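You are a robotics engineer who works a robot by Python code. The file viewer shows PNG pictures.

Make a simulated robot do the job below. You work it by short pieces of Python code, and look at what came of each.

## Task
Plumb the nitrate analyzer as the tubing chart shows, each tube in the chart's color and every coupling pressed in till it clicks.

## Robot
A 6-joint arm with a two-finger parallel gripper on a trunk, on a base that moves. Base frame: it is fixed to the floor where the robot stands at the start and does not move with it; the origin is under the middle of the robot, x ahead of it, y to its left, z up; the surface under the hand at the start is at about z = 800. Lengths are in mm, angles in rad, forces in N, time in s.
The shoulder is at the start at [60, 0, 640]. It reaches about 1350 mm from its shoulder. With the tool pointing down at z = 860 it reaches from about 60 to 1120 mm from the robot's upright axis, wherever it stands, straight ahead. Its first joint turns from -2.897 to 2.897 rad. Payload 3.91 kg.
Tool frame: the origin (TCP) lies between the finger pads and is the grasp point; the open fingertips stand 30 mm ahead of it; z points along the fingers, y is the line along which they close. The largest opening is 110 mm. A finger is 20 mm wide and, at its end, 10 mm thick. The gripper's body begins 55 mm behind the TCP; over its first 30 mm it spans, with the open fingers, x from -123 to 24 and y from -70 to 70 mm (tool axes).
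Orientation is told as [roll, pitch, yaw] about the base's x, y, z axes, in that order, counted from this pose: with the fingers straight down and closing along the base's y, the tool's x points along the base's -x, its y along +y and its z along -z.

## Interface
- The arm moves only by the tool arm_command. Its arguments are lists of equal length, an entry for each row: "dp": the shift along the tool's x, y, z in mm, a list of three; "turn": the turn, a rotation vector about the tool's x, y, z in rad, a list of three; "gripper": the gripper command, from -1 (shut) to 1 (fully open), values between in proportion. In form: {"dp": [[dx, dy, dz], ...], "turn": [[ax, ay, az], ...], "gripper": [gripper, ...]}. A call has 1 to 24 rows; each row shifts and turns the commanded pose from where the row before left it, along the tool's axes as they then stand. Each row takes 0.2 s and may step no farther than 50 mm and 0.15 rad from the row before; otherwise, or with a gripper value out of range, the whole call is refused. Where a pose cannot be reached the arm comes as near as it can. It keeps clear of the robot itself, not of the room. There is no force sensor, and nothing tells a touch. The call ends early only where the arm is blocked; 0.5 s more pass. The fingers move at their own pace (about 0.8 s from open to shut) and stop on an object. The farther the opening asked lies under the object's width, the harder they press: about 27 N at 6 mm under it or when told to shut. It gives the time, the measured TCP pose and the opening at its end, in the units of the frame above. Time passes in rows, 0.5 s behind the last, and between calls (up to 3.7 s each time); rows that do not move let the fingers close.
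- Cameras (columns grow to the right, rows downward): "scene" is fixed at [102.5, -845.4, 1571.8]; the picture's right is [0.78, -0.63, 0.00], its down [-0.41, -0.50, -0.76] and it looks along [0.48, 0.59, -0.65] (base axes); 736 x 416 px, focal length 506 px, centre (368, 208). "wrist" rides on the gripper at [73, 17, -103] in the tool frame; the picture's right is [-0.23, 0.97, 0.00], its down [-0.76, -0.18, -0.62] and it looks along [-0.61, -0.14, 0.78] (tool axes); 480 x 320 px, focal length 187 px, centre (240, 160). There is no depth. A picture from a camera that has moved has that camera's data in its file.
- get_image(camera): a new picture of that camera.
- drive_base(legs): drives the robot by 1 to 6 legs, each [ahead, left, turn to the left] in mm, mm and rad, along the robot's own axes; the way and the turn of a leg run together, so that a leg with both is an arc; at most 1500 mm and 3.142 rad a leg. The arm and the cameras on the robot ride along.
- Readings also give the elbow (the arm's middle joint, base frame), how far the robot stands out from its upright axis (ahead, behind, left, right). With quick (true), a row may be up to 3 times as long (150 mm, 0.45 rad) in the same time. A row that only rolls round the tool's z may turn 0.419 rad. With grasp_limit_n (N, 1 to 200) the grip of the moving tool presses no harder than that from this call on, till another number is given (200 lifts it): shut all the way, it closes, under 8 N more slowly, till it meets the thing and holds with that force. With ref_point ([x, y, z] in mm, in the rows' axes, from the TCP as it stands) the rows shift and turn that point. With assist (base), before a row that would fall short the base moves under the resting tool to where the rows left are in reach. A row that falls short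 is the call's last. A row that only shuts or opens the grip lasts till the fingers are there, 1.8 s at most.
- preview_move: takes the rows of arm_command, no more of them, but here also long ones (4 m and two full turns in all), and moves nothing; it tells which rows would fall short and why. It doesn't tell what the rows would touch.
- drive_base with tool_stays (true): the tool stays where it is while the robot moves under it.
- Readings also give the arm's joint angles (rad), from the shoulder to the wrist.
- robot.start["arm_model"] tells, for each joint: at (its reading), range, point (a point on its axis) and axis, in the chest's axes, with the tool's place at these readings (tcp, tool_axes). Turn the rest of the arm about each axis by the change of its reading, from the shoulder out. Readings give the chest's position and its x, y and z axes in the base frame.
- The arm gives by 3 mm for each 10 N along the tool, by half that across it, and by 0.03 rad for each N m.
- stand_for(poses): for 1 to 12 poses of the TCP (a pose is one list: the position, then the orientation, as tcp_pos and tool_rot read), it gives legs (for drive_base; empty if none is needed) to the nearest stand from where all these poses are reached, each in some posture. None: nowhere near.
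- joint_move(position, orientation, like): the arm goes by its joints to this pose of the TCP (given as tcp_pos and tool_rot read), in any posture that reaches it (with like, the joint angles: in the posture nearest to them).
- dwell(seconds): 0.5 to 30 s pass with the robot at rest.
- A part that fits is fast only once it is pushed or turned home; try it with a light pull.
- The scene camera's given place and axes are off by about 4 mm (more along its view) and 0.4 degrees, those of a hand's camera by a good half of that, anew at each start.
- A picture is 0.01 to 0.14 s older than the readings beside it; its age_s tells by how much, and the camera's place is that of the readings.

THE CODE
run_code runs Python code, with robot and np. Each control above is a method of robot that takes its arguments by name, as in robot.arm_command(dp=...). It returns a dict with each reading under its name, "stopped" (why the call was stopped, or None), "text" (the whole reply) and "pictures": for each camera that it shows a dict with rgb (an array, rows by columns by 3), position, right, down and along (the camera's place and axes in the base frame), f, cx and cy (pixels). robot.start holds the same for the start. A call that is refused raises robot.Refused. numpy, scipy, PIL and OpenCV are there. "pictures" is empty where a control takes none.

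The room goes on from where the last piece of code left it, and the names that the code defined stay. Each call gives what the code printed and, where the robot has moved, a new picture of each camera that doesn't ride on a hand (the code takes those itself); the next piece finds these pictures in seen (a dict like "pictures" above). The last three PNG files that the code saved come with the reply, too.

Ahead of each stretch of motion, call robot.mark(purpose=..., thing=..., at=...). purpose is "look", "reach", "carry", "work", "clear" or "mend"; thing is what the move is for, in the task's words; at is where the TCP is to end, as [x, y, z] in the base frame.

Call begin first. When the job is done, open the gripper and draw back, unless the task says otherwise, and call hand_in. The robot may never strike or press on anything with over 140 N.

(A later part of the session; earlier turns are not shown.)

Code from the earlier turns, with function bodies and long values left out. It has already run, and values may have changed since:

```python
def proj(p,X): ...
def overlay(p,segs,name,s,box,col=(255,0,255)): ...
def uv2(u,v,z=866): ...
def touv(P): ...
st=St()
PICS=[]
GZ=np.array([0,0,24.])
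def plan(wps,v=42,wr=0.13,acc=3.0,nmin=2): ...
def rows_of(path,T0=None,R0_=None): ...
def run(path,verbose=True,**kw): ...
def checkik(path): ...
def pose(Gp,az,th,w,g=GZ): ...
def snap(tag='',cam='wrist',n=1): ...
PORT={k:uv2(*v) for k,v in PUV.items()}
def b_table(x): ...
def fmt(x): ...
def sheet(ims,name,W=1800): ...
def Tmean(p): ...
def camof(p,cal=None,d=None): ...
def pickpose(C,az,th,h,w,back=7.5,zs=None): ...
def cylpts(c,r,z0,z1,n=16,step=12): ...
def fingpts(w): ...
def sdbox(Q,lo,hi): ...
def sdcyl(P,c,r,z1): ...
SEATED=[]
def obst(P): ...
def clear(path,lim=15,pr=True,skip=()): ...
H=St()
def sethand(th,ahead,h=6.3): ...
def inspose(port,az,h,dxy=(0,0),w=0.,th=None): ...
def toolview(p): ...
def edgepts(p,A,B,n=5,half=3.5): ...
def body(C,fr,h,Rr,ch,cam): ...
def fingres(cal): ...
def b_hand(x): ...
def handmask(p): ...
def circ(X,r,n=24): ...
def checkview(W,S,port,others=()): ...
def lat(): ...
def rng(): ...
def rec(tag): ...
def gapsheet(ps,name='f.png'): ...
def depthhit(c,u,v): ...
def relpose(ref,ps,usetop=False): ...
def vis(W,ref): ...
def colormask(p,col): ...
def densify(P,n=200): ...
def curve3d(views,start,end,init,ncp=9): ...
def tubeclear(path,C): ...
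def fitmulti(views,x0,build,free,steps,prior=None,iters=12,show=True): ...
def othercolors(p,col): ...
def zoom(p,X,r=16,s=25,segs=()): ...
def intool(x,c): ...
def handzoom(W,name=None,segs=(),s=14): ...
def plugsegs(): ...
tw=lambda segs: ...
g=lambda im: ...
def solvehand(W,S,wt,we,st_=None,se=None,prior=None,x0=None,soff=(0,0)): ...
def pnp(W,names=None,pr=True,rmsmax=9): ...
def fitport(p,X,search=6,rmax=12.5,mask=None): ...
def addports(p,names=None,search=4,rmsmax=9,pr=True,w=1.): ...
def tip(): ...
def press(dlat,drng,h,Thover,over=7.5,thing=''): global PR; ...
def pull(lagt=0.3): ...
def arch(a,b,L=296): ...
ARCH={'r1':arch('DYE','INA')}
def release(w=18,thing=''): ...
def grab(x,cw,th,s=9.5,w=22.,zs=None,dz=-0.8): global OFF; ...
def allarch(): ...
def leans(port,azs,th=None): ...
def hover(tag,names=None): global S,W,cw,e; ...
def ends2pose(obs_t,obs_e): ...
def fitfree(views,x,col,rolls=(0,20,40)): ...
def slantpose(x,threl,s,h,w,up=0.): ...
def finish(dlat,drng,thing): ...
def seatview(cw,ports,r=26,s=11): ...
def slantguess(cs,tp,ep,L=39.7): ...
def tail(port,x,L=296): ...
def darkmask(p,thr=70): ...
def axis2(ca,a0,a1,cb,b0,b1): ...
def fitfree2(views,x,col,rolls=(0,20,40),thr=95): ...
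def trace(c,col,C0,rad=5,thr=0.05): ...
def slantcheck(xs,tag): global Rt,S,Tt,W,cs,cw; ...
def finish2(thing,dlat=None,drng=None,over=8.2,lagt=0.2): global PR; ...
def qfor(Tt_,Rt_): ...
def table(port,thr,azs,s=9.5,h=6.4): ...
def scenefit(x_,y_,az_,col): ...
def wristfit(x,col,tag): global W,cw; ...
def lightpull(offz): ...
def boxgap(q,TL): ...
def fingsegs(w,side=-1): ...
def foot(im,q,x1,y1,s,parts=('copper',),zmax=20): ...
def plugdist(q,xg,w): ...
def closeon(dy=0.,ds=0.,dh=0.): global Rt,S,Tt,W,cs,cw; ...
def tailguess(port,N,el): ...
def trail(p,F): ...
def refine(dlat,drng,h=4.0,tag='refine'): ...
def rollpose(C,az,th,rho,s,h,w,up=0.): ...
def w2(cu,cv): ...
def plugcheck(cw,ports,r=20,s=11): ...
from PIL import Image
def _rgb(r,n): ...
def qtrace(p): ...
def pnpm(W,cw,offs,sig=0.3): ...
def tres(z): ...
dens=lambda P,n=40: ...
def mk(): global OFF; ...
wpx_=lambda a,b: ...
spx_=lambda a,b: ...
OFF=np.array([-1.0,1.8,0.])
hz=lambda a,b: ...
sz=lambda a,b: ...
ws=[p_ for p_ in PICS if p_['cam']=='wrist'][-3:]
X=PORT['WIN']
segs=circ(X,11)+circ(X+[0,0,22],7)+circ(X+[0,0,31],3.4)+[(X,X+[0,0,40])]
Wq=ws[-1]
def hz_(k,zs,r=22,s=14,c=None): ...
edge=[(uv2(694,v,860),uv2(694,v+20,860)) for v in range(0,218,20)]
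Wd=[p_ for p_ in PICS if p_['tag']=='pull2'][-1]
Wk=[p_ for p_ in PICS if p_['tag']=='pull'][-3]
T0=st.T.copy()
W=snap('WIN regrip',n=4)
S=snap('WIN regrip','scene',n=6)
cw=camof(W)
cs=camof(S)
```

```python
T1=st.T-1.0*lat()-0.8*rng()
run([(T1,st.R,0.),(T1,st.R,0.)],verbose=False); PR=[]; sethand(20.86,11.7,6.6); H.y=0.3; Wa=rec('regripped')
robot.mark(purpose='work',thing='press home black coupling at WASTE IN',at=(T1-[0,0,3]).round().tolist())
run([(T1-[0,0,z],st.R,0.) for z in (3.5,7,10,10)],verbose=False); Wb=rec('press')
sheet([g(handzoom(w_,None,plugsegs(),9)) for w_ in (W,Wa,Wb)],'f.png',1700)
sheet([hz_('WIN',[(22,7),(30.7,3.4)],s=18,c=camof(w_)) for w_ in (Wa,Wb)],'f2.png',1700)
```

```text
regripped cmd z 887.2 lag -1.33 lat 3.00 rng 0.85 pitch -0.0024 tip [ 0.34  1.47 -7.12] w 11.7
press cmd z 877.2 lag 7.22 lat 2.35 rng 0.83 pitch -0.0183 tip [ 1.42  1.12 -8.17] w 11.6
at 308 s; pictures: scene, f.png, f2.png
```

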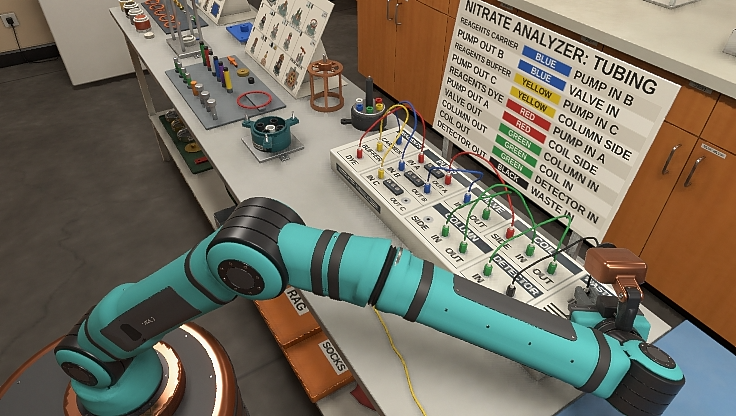

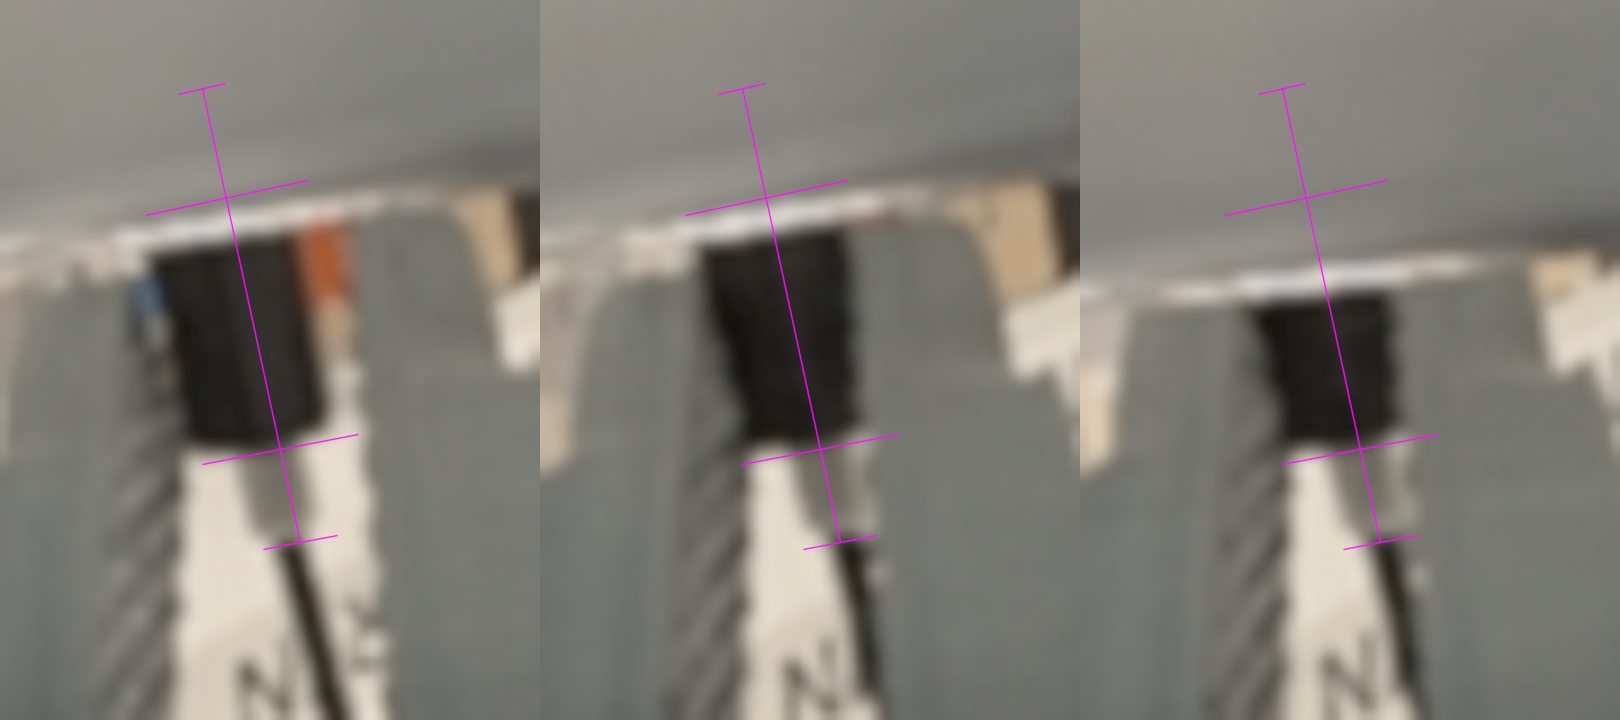

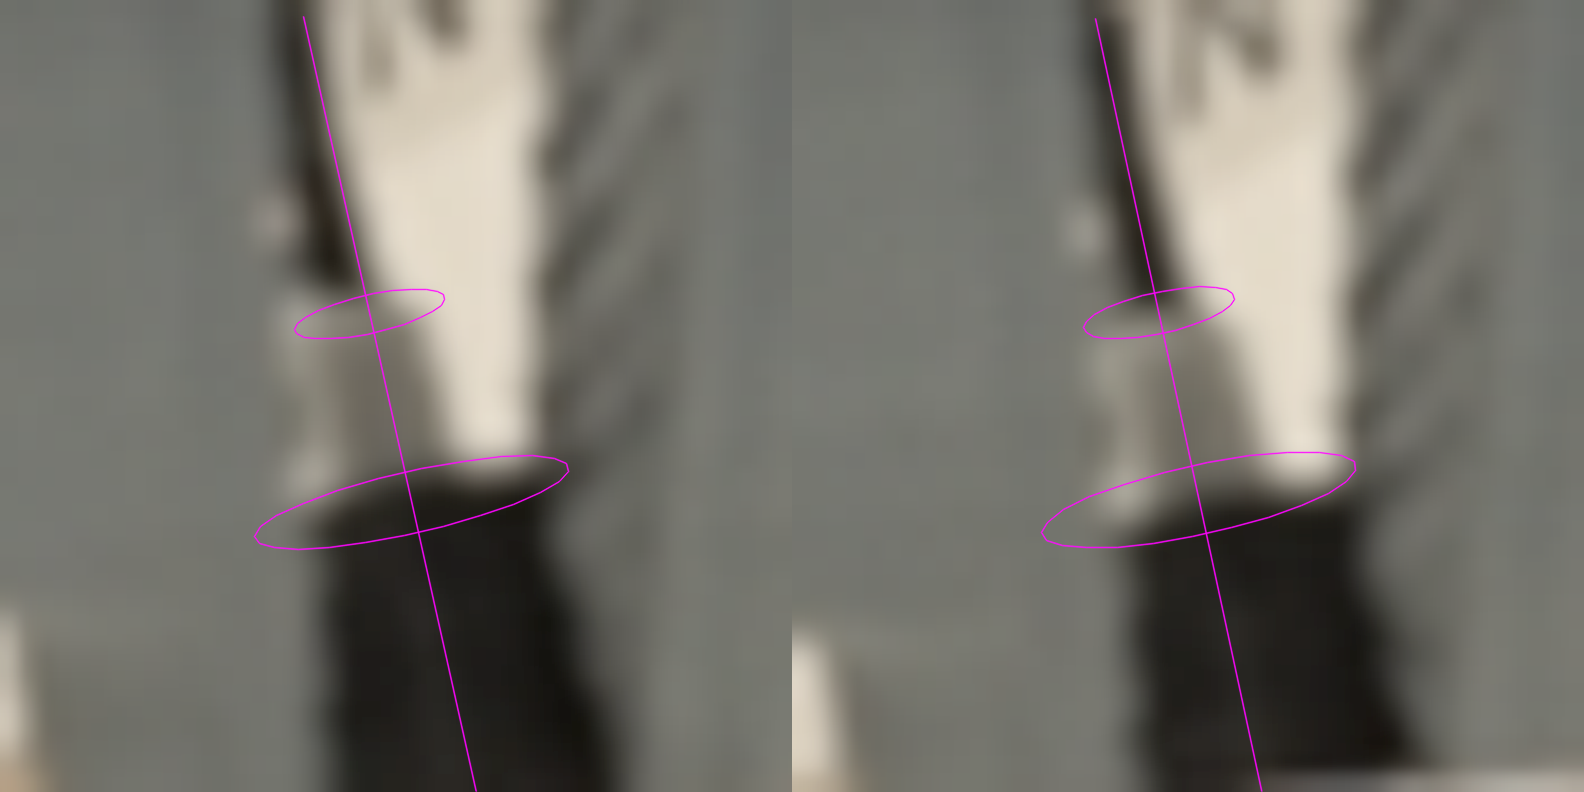

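```python
run([(T1-[0,0,z],st.R,0.) for z in (5.5,1.8,0.4)],verbose=False); Wc=rec('pull')
sheet([g(handzoom(w_,None,plugsegs(),9)) for w_ in (Wa,Wb,Wc)],'f.png',1700)
sheet([hz_('WIN',[(22,7),(30.7,3.4)],s=18,c=camof(w_)) for w_ in (Wa,Wc)],'f2.png',1700)
```

```text
pull cmd z 886.8 lag -1.94 lat 2.21 rng 1.31 pitch -0.0064 tip [ 1.28  1.39 -8.03] w 11.6
at 309 s; pictures: scene, f.png, f2.png
```

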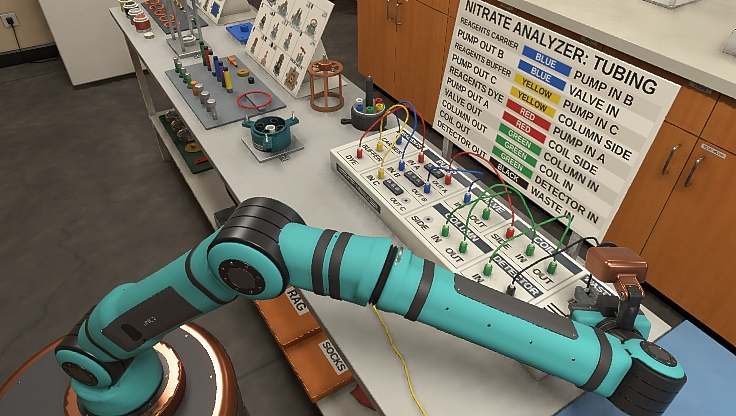

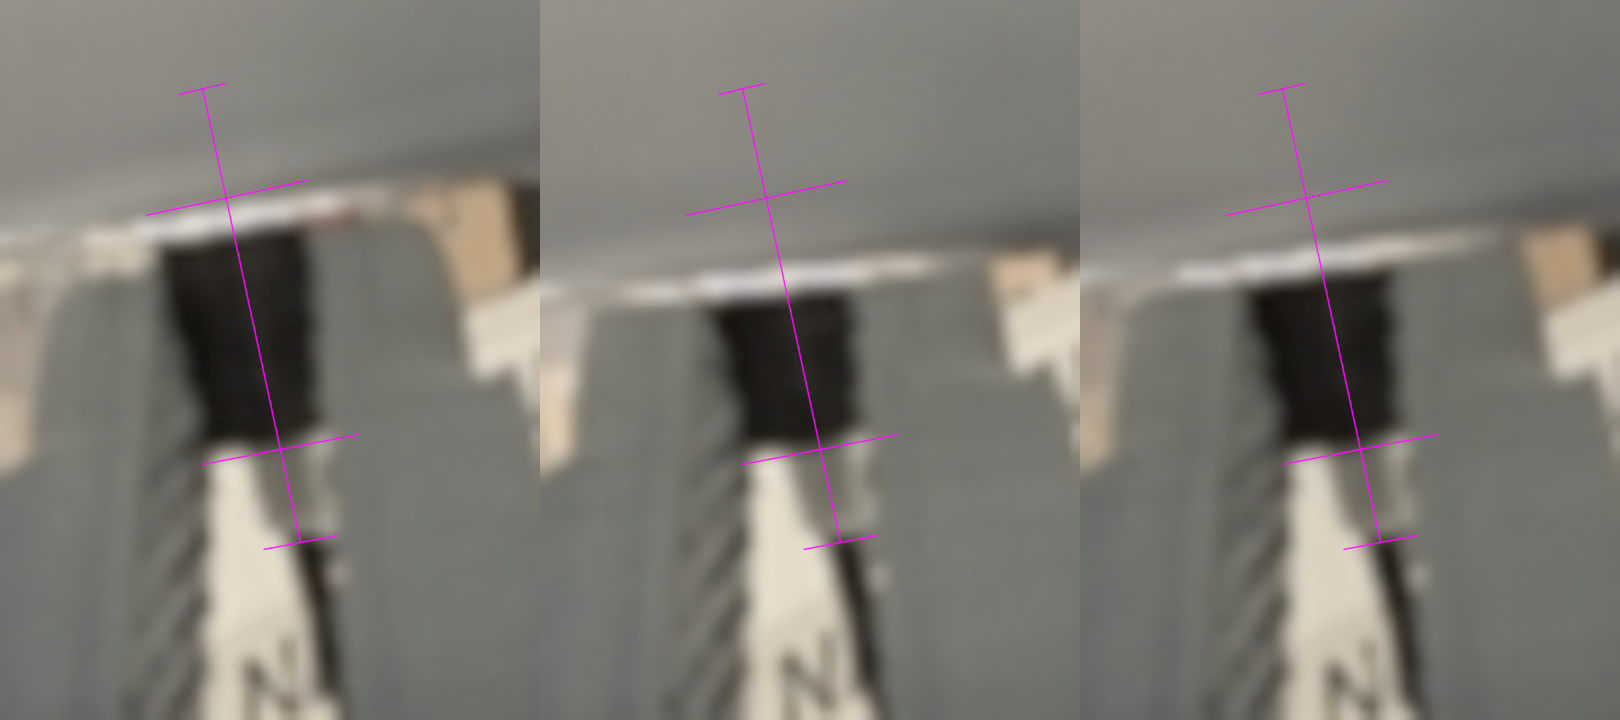

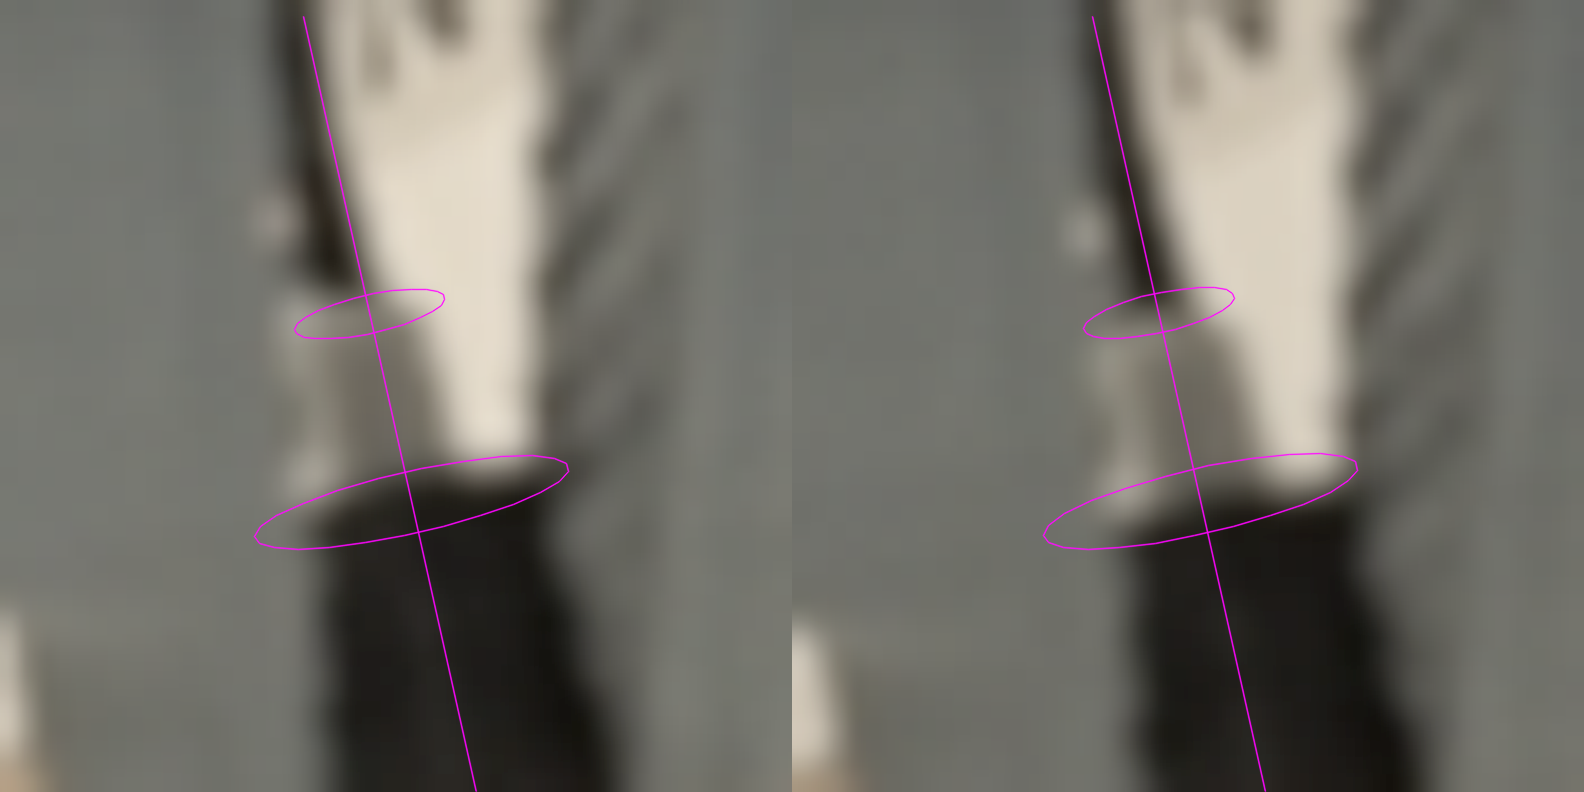

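```python
run([(T1+[0,0,0.55],st.R,0.)],verbose=False); Wd=rec('pull2')
sheet([g(handzoom(w_,None,plugsegs(),9)) for w_ in (Wa,Wc,Wd)],'f.png',1700)
```

```text
pull2 cmd z 887.7 lag -2.75 lat 4.26 rng 1.23 pitch -0.0054 tip [-0.29  2.74 -7.92] w 11.6
at 309 s; pictures: scene, f.png
```

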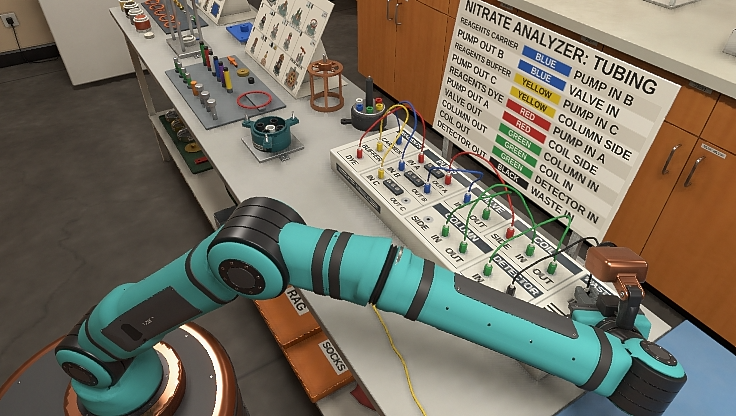

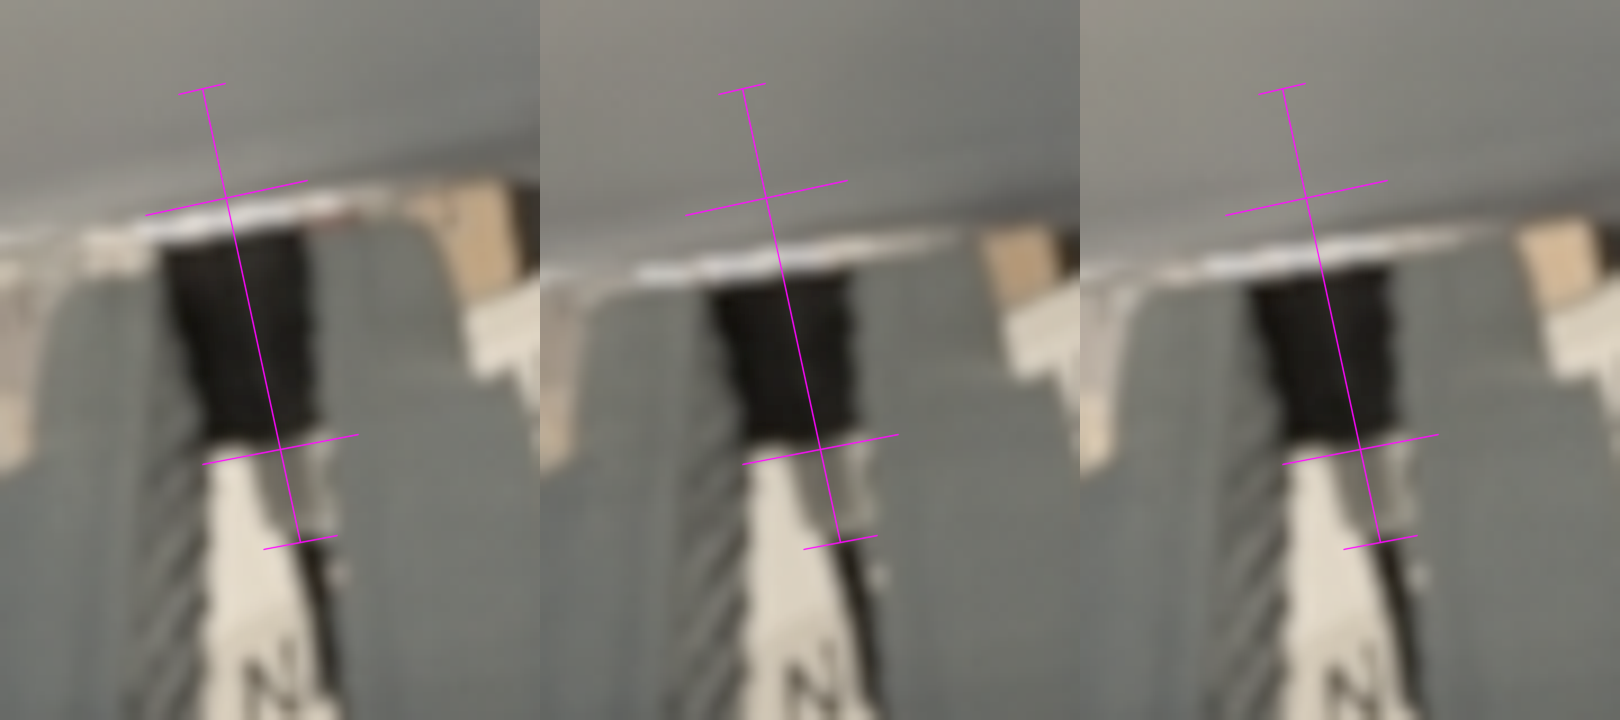

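```python
Sy=[p_ for p_ in PICS if p_['tag']=='Kl mid' and p_['cam']=='scene'][-1]; cy_=camof(Sy)
xy=fitmulti([(cy_,.4,3,othercolors(cy_,'yellow'),1)],dict(x=504,y=-353,z=806.2,az=78),b_table,['x','y','az'],[.3,.3,1.5]); print(fmt(xy))
ARCH['k']=arch('DOUT','WIN')
Hs=dict(vars(H)); sv=(st.T.copy(),st.R.copy(),st.w,st.q.copy()); OFFs=OFF.copy(); OFF=np.array([-1.,1.5,0])
table('OUTC',27.5,[135,150,160,170,175,180,190,200,210],s=11); table('OUTC',27.5,[135,150,160,170,175,180,190,200,210],s=14)
table('CSIDE',27.5,[130,140,160,180,190,200,210,220],s=11); table('CSIDE',22,[140,160,180,190,200,210,220],s=11)
sethand(27.5,11,6.4)
q=pickpose([xy['x'],xy['y']],xy['az'],27.5,0.9,22,11); st.T,st.R,st.w=q; st.q=qfor(q[0],q[1]); print(st.q.round(2))
for nm,wps in dict(A=[pose(uv2(365,-138,852),85,16,0.),pose(uv2(320,-70,910),112,-30,0.),inspose('CSIDE',133,26),inspose('CSIDE',133,9)],
  B=[pose(uv2(360,-138,852),88,16,0.),pose(uv2(262,-75,910),135,-32,0.),inspose('OUTC',175,26),inspose('OUTC',175,9)],
  B2=[pose(uv2(355,-140,850),88,16,0.),pose(uv2(235,-95,905),135,-32,0.),inspose('OUTC',175,26),inspose('OUTC',175,9)]).items():
    p=plan(wps,v=38); checkik(p); print(nm,trail([(st.T,st.R,0)]+p,[412,-670]),tubeclear(p,allarch()))
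vars(H).update(Hs); st.T,st.R,st.w,st.q=sv; OFF=OFFs
```

```text
{'x': 504.69, 'y': -353.52, 'z': 806.2, 'az': 76.81, 'rms': [18.04], 'sd': [0.22, 0.28, 0.86]}
OUTC 27.5 135: j0.52/-1.6 fin-blo -1 t24 | 150: j0.22/-1.9 fin-blo -0 t45 | 160: j-0.08/-0.1 fin-blo 2 t51 | 170: j0.24/1.9 fin-blo 4 t53 | 175: j0.34/1.7 fin-blo 4 t53 | 180: j0.44/1.6 fin-blo 5 t52 | 190: j0.64/1.5 fin-blo 5 t50 | 200: j0.82/1.4 fin-blo 6 t47 | 210: j0.99/1.3 fin-blo 7 t45
OUTC 27.5 135: j0.52/-1.6 fin-blo 1 t24 | 150: j0.22/-1.9 fin-blo 2 t45 | 160: j-0.08/-0.1 fin-blo 2 t51 | 170: j0.24/1.8 fin-blo 4 t52 | 175: j0.34/1.7 fin-blo 4 t52 | 180: j0.44/1.6 fin-blo 5 t52 | 190: j0.64/1.5 fin-blo 5 t50 | 200: j0.82/1.4 fin-blo 6 t47 | 210: j1.00/1.3 fin-blo 8 t44
CSIDE 27.5 130: j0.50/-1.6 bod-blo 21 t40 | 140: j0.30/-1.8 fin-plu 29 t39 | 160: j0.15/2.1 fin-plu 28 t38 | 180: j0.55/1.5 fin-plu 24 t34 | 190: j0.74/1.4 fin-plu 22 t31 | 200: j0.91/1.4 fin-plu 18 t28 | 210: j1.08/1.3 fin-plu 13 t23 | 220: j1.24/1.2 fin-plu 7 t16
CSIDE 22 140: j0.37/-2.1 bod-ana 22 t39 | 160: j0.26/2.6 fin-plu 28 t38 | 180: j0.60/1.8 fin-plu 25 t34 | 190: j0.78/1.6 fin-plu 22 t31 | 200: j0.96/1.5 fin-plu 18 t28 | 210: j1.12/1.4 fin-plu 13 t22 | 220: j1.28/1.3 fin-plu 7 t16
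[0.83 0.12 0.   1.92 0.4  1.4  0.84]
rows 17 max joint step 0.26 min j5 0.44 ok [ 0.32 -0.02  2.12 -1.54  0.44  1.79]
A (array([ 508., -122.]), 219) (39.3, 'fingers', 16)
rows 21 max joint step 0.68 min j5 0.23 ok [ 0.47 -0.08  2.18  1.61  0.33 -1.8 ]
B (array([ 443., -115.]), 223) (52.1, 'fingers', 20)
rows 21 max joint step 0.73 min j5 0.22 ok [ 0.47 -0.08  2.18  1.61  0.33 -1.8 ]
B2 (array([ 434., -125.]), 220) (52.1, 'fingers', 20)
at 309 s; pictures: none, as the robot has not moved
```

```python
sv=(st.T.copy(),st.R.copy(),st.w); OFFs=OFF.copy()
Cy=[xy['x'],xy['y']]
def mk():
    global OFF
    OFF=np.array([-1.8,1.5,1.0]); back=(st.T-st.R[:,2]*35+[0,0,3],st.R,18)
    return plan([back,pose(uv2(685,75,930),216,-48,24),pose(uv2(620,-70,935),172,-18,24),pose(uv2(490,-135,905),118,10,24),pickpose(Cy,78,27.5,30,24,11)],v=44,wr=0.135)
st.T=st.T+[0,0,-0.7]; SEATED.append('WIN'); p=mk(); checkik(p); clear(p,30); print(tubeclear(p[2:],allarch()))
for i,q in enumerate(p): print(i,touv(q[0]).round(),q[0][2].round(),tubeclear([q],allarch())[:2],end=' | ')
SEATED.pop(); st.T,st.R,st.w=sv; OFF=OFFs
```

```text
rows 27 max joint step 0.16 min j5 1.17 ok [0.83 0.11 1.89 0.39 1.45 0.84]
clear [(-0.5, ('fingers', 'plugs'), 0), (12.7, ('fingers', 'analyzer'), 0), (29.9, ('body', 'analyzer'), 0)]
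(48.4, 'fingers', 0)
0 [670. 139.] 892.0 (8.6, 'fingers') | 1 [687. 124.] 903.0 (29.5, 'fingers') | 2 [694.  99.] 923.0 (48.4, 'fingers') | 3 [696.  83.] 936.0 (61.7, 'fingers') | 4 [697.  67.] 945.0 (75.6, 'fingers') | 5 [695.  43.] 949.0 (79.2, 'copper') | 6 [688.  19.] 951.0 (77.6, 'copper') | 7 [678.  -3.] 953.0 (76.4, 'copper') | 8 [666. -24.] 955.0 (75.9, 'copper') | 9 [652. -43.] 956.0 (76.2, 'copper') | 10 [638. -61.] 957.0 (77.0, 'copper') | 11 [623. -75.] 958.0 (77.3, 'copper') | 12 [609. -85.] 958.0 (76.5, 'copper') | 13 [594. -95.] 956.0 (74.6, 'copper') | 14 [ 578. -103.] 954.0 (72.5, 'copper') | 15 [ 563. -111.] 951.0 (71.9, 'copper') | 16 [ 547. -118.] 947.0 (73.5, 'copper') | 17 [ 530. -124.] 942.0 (77.2, 'copper') | 18 [ 513. -129.] 936.0 (83.0, 'copper') | 19 [ 496. -132.] 929.0 (90.4, 'copper') | 20 [ 478. -134.] 921.0 (99.5, 'copper') | 21 [ 461. -136.] 911.0 (111.1, 'copper') | 22 [ 446. -138.] 898.0 (124.6, 'copper') | 23 [ 431. -139.] 885.0 (135.4, 'body') | 24 [ 418. -140.] 873.0 (137.2, 'body') | 25 [ 409. -139.] 864.0 (138.3, 'body') | 26 [ 405. -139.] 860.0 (138.8, 'body') |
at 309 s; pictures: none, as the robot has not moved
```

```python
release(18,'black coupling at WASTE IN'); OFF=np.array([-1.8,1.5,1.0])
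G0=st.T+st.R@GZ
p=plan([(st.T-st.R[:,2]*28+[0,0,2],st.R,18),pose(G0-st.R[:,2]*48+[0,0,10],224,-63,24)],v=36); checkik(p); clear(p,15); run(p)
W=snap('WIN after',n=4); cw=camof(W); plugcheck(cw,['WIN','KOUT','DOUT'],r=18,s=15)
Image.fromarray(W['rgb']).resize((1440,960),Image.LANCZOS).rotate(180).save('w_now.png')
```

```text
w 17.9
rows 4 max joint step 0.06 min j5 1.66 ok [ 0.99  0.72  1.01  1.07  1.66 -1.8 ]
clear [(-0.1, ('fingers', 'plugs'), 0), (11.6, ('fingers', 'analyzer'), 0)]
t 311.5 rows 4 tcp [ 722.  -688.4  915.9] err [-1.7  0.8 -0.6] rot err [-0.001  0.003  0.003] w 24.2 
WIN 1.05 mm/px; KOUT 1.36 mm/px; DOUT 1.17 mm/px;
at 312 s; pictures: scene, f.png, w_now.png
```

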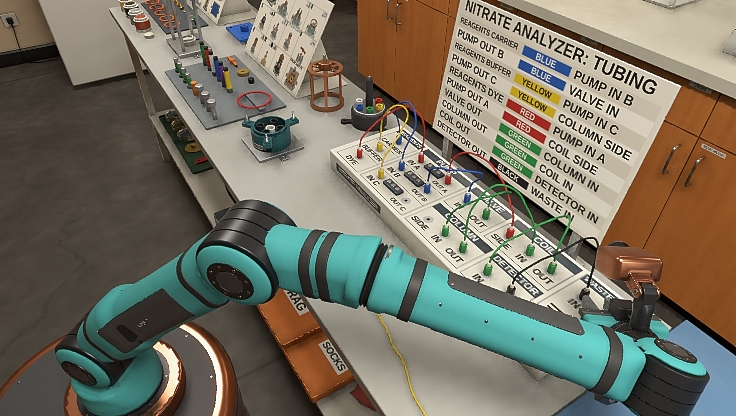

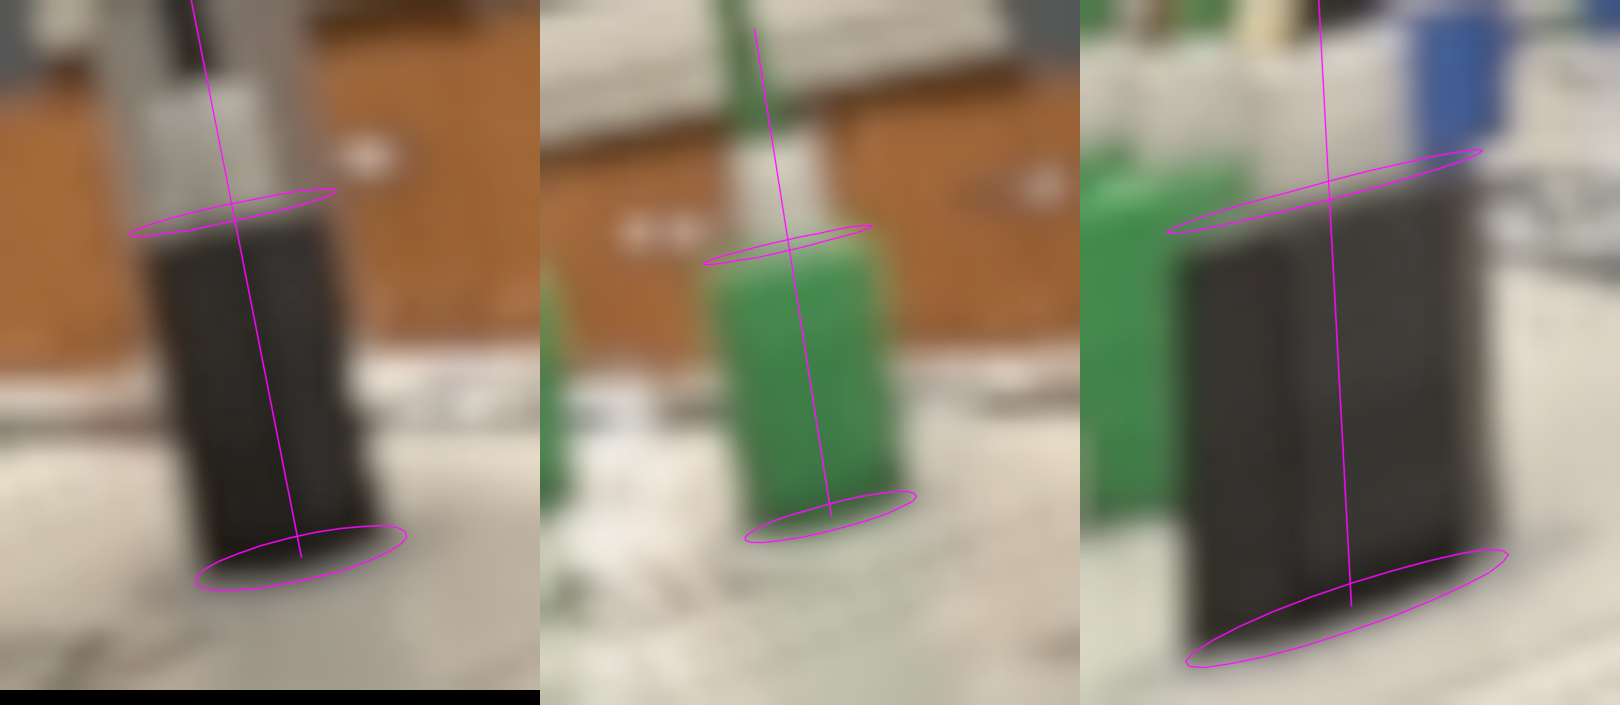

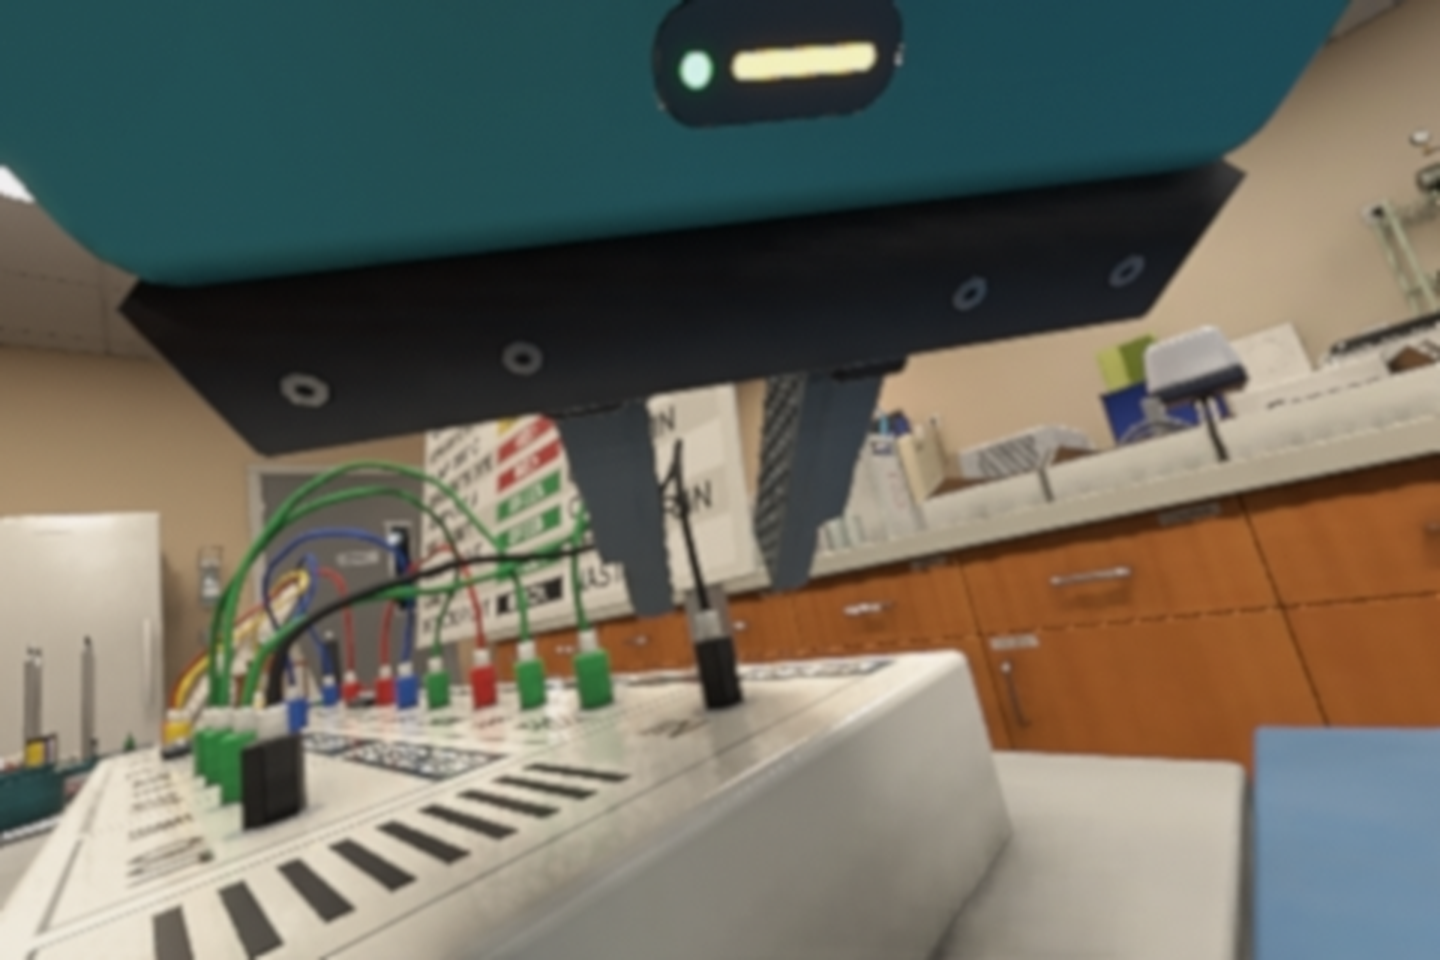

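```python
p=plan([pose(uv2(680,40,932),210,-43,24),pose(uv2(612,-75,935),170,-17,24),pose(uv2(490,-135,905),118,10,24),pickpose(Cy,78,27.5,30,24,11)],v=44,wr=0.136)
checkik(p); clear(p,30); print(tubeclear(p,allarch())); dp_,tu_,_g=rows_of(p); print(np.linalg.norm(dp_,axis=1).max(),np.linalg.norm(tu_,axis=1).max())
robot.mark(purpose='reach',thing='yellow tube coupling',at=p[-1][0].round().tolist())
run(p); x=wristfit(xy,'yellow','Y2l above')
```

```text
rows 25 max joint step 0.17 min j5 1.16 ok [0.83 0.11 1.89 0.39 1.45 0.84]
clear []
(44.1, 'fingers', 0)
29.581714783495062 0.13475608706579661
t 314.6 rows 13 tcp [ 515.  -542.8  953.2] err [-3.1  1.  -1.5] rot err [-0.004  0.001 -0.004] w 24.2 
t 317.5 rows 12 tcp [ 501.8 -368.9  861.2] err [-1.4  1.8  1. ] rot err [0.001 0.001 0.001] w 24.2 
wrist {'x': 504.45, 'y': -352.29, 'z': 806.2, 'az': 76.14, 'rms': [10.21], 'sd': [0.09, 0.1, 0.38]}
at 317 s; pictures: scene, f.png
```

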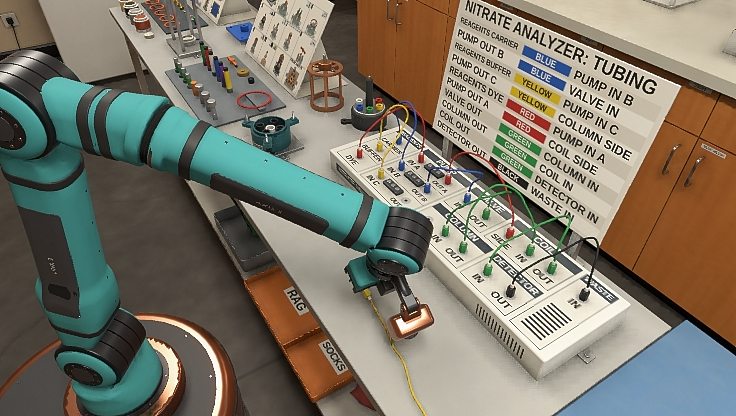

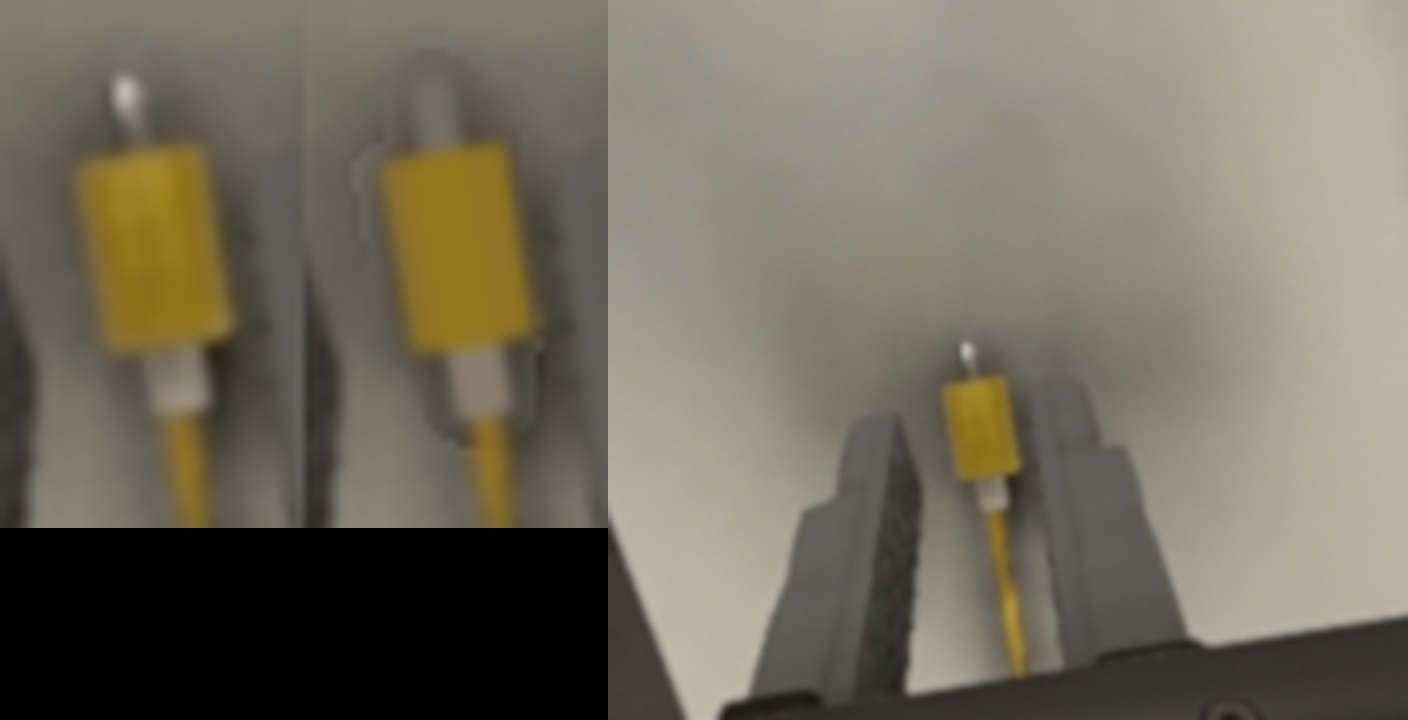

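```python
W=grab(x,cw,27.5,s=11.5,w=22,dz=0.9)
```

```text
clear []
P1 [ 502.045 -363.753  800.088] lag [-1.2  1.8  0.7]
width 13.4 P1 [ 501.311 -364.251  799.77 ]
at 320 s; pictures: scene, f.png
```

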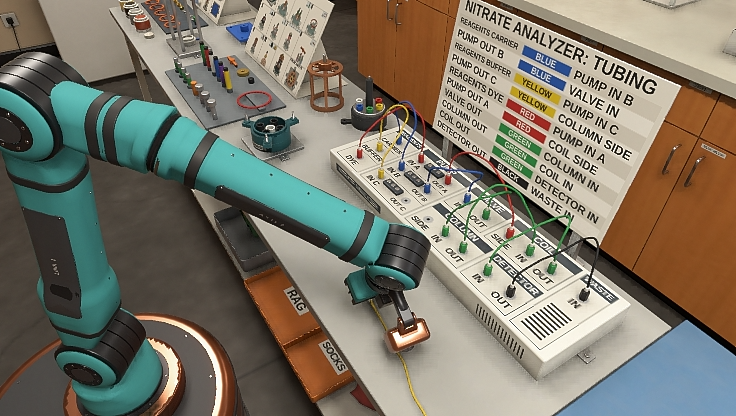

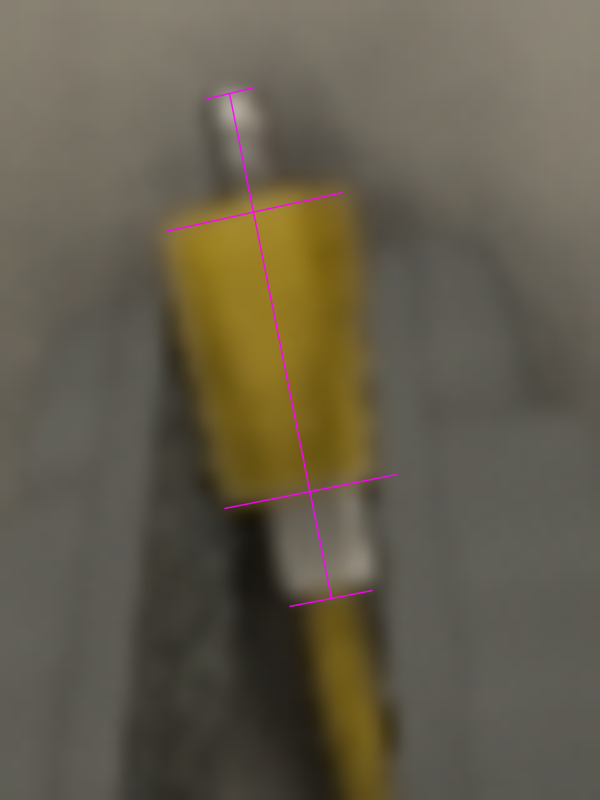

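```python
sethand(27.5,12.1,6.4); H.y=0.6; H.port='CSIDE'; OFF=np.array([-1.2,1.5,0.])
p=plan([pose(uv2(365,-136,852),84,16,0.),pose(uv2(315,-70,910),112,-30,0.),inspose('CSIDE',134,26),inspose('CSIDE',134,9)],v=38); checkik(p); c_=clear(p,20); t_=tubeclear(p,allarch()); print(t_,trail([(st.T,st.R,0)]+p,[412,-670]))
robot.mark(purpose='carry',thing='yellow tube coupling to COLUMN SIDE',at=p[-1][0].round().tolist())
run(p); hover('CSIDE hover')
__import__('shutil').copy('f.png','f2.png'); plugcheck(cw,['CIN','COUT','VIN','VOUT','OUTB','DIN'],r=16,s=16)
```

```text
rows 18 max joint step 0.25 min j5 0.42 ok [ 0.32 -0.03  2.12 -1.55  0.42  1.79]
clear [(6.0, ('fingers', 'table'), 0)]
(39.2, 'fingers', 17) (array([ 507., -124.]), 219)
t 323.8 rows 18 tcp [ 684.2 -295.7  907.1] err [-1.8  1.8  1. ] rot err [ 0.004 -0.001  0.003] w 13.4 
pnp ['OUTC', 'CSIDE'] [-0.7  0.5  1.1  1.   0.1 -1. ] res [ 0.11  0.03 -0.2   0.03]
lat -0.35 rng -1.54 z 11.12 off [-2.6  2.2  2.2]
tip-port [-1.32  0.87 11.12] axis [ 0.001  0.005 -1.   ]
CIN 1.04 mm/px; COUT 1.30 mm/px; VIN 1.28 mm/px; VOUT 1.45 mm/px; OUTB 0.89 mm/px; DIN 1.64 mm/px;
at 325 s; pictures: scene, f2.png, f.png
```

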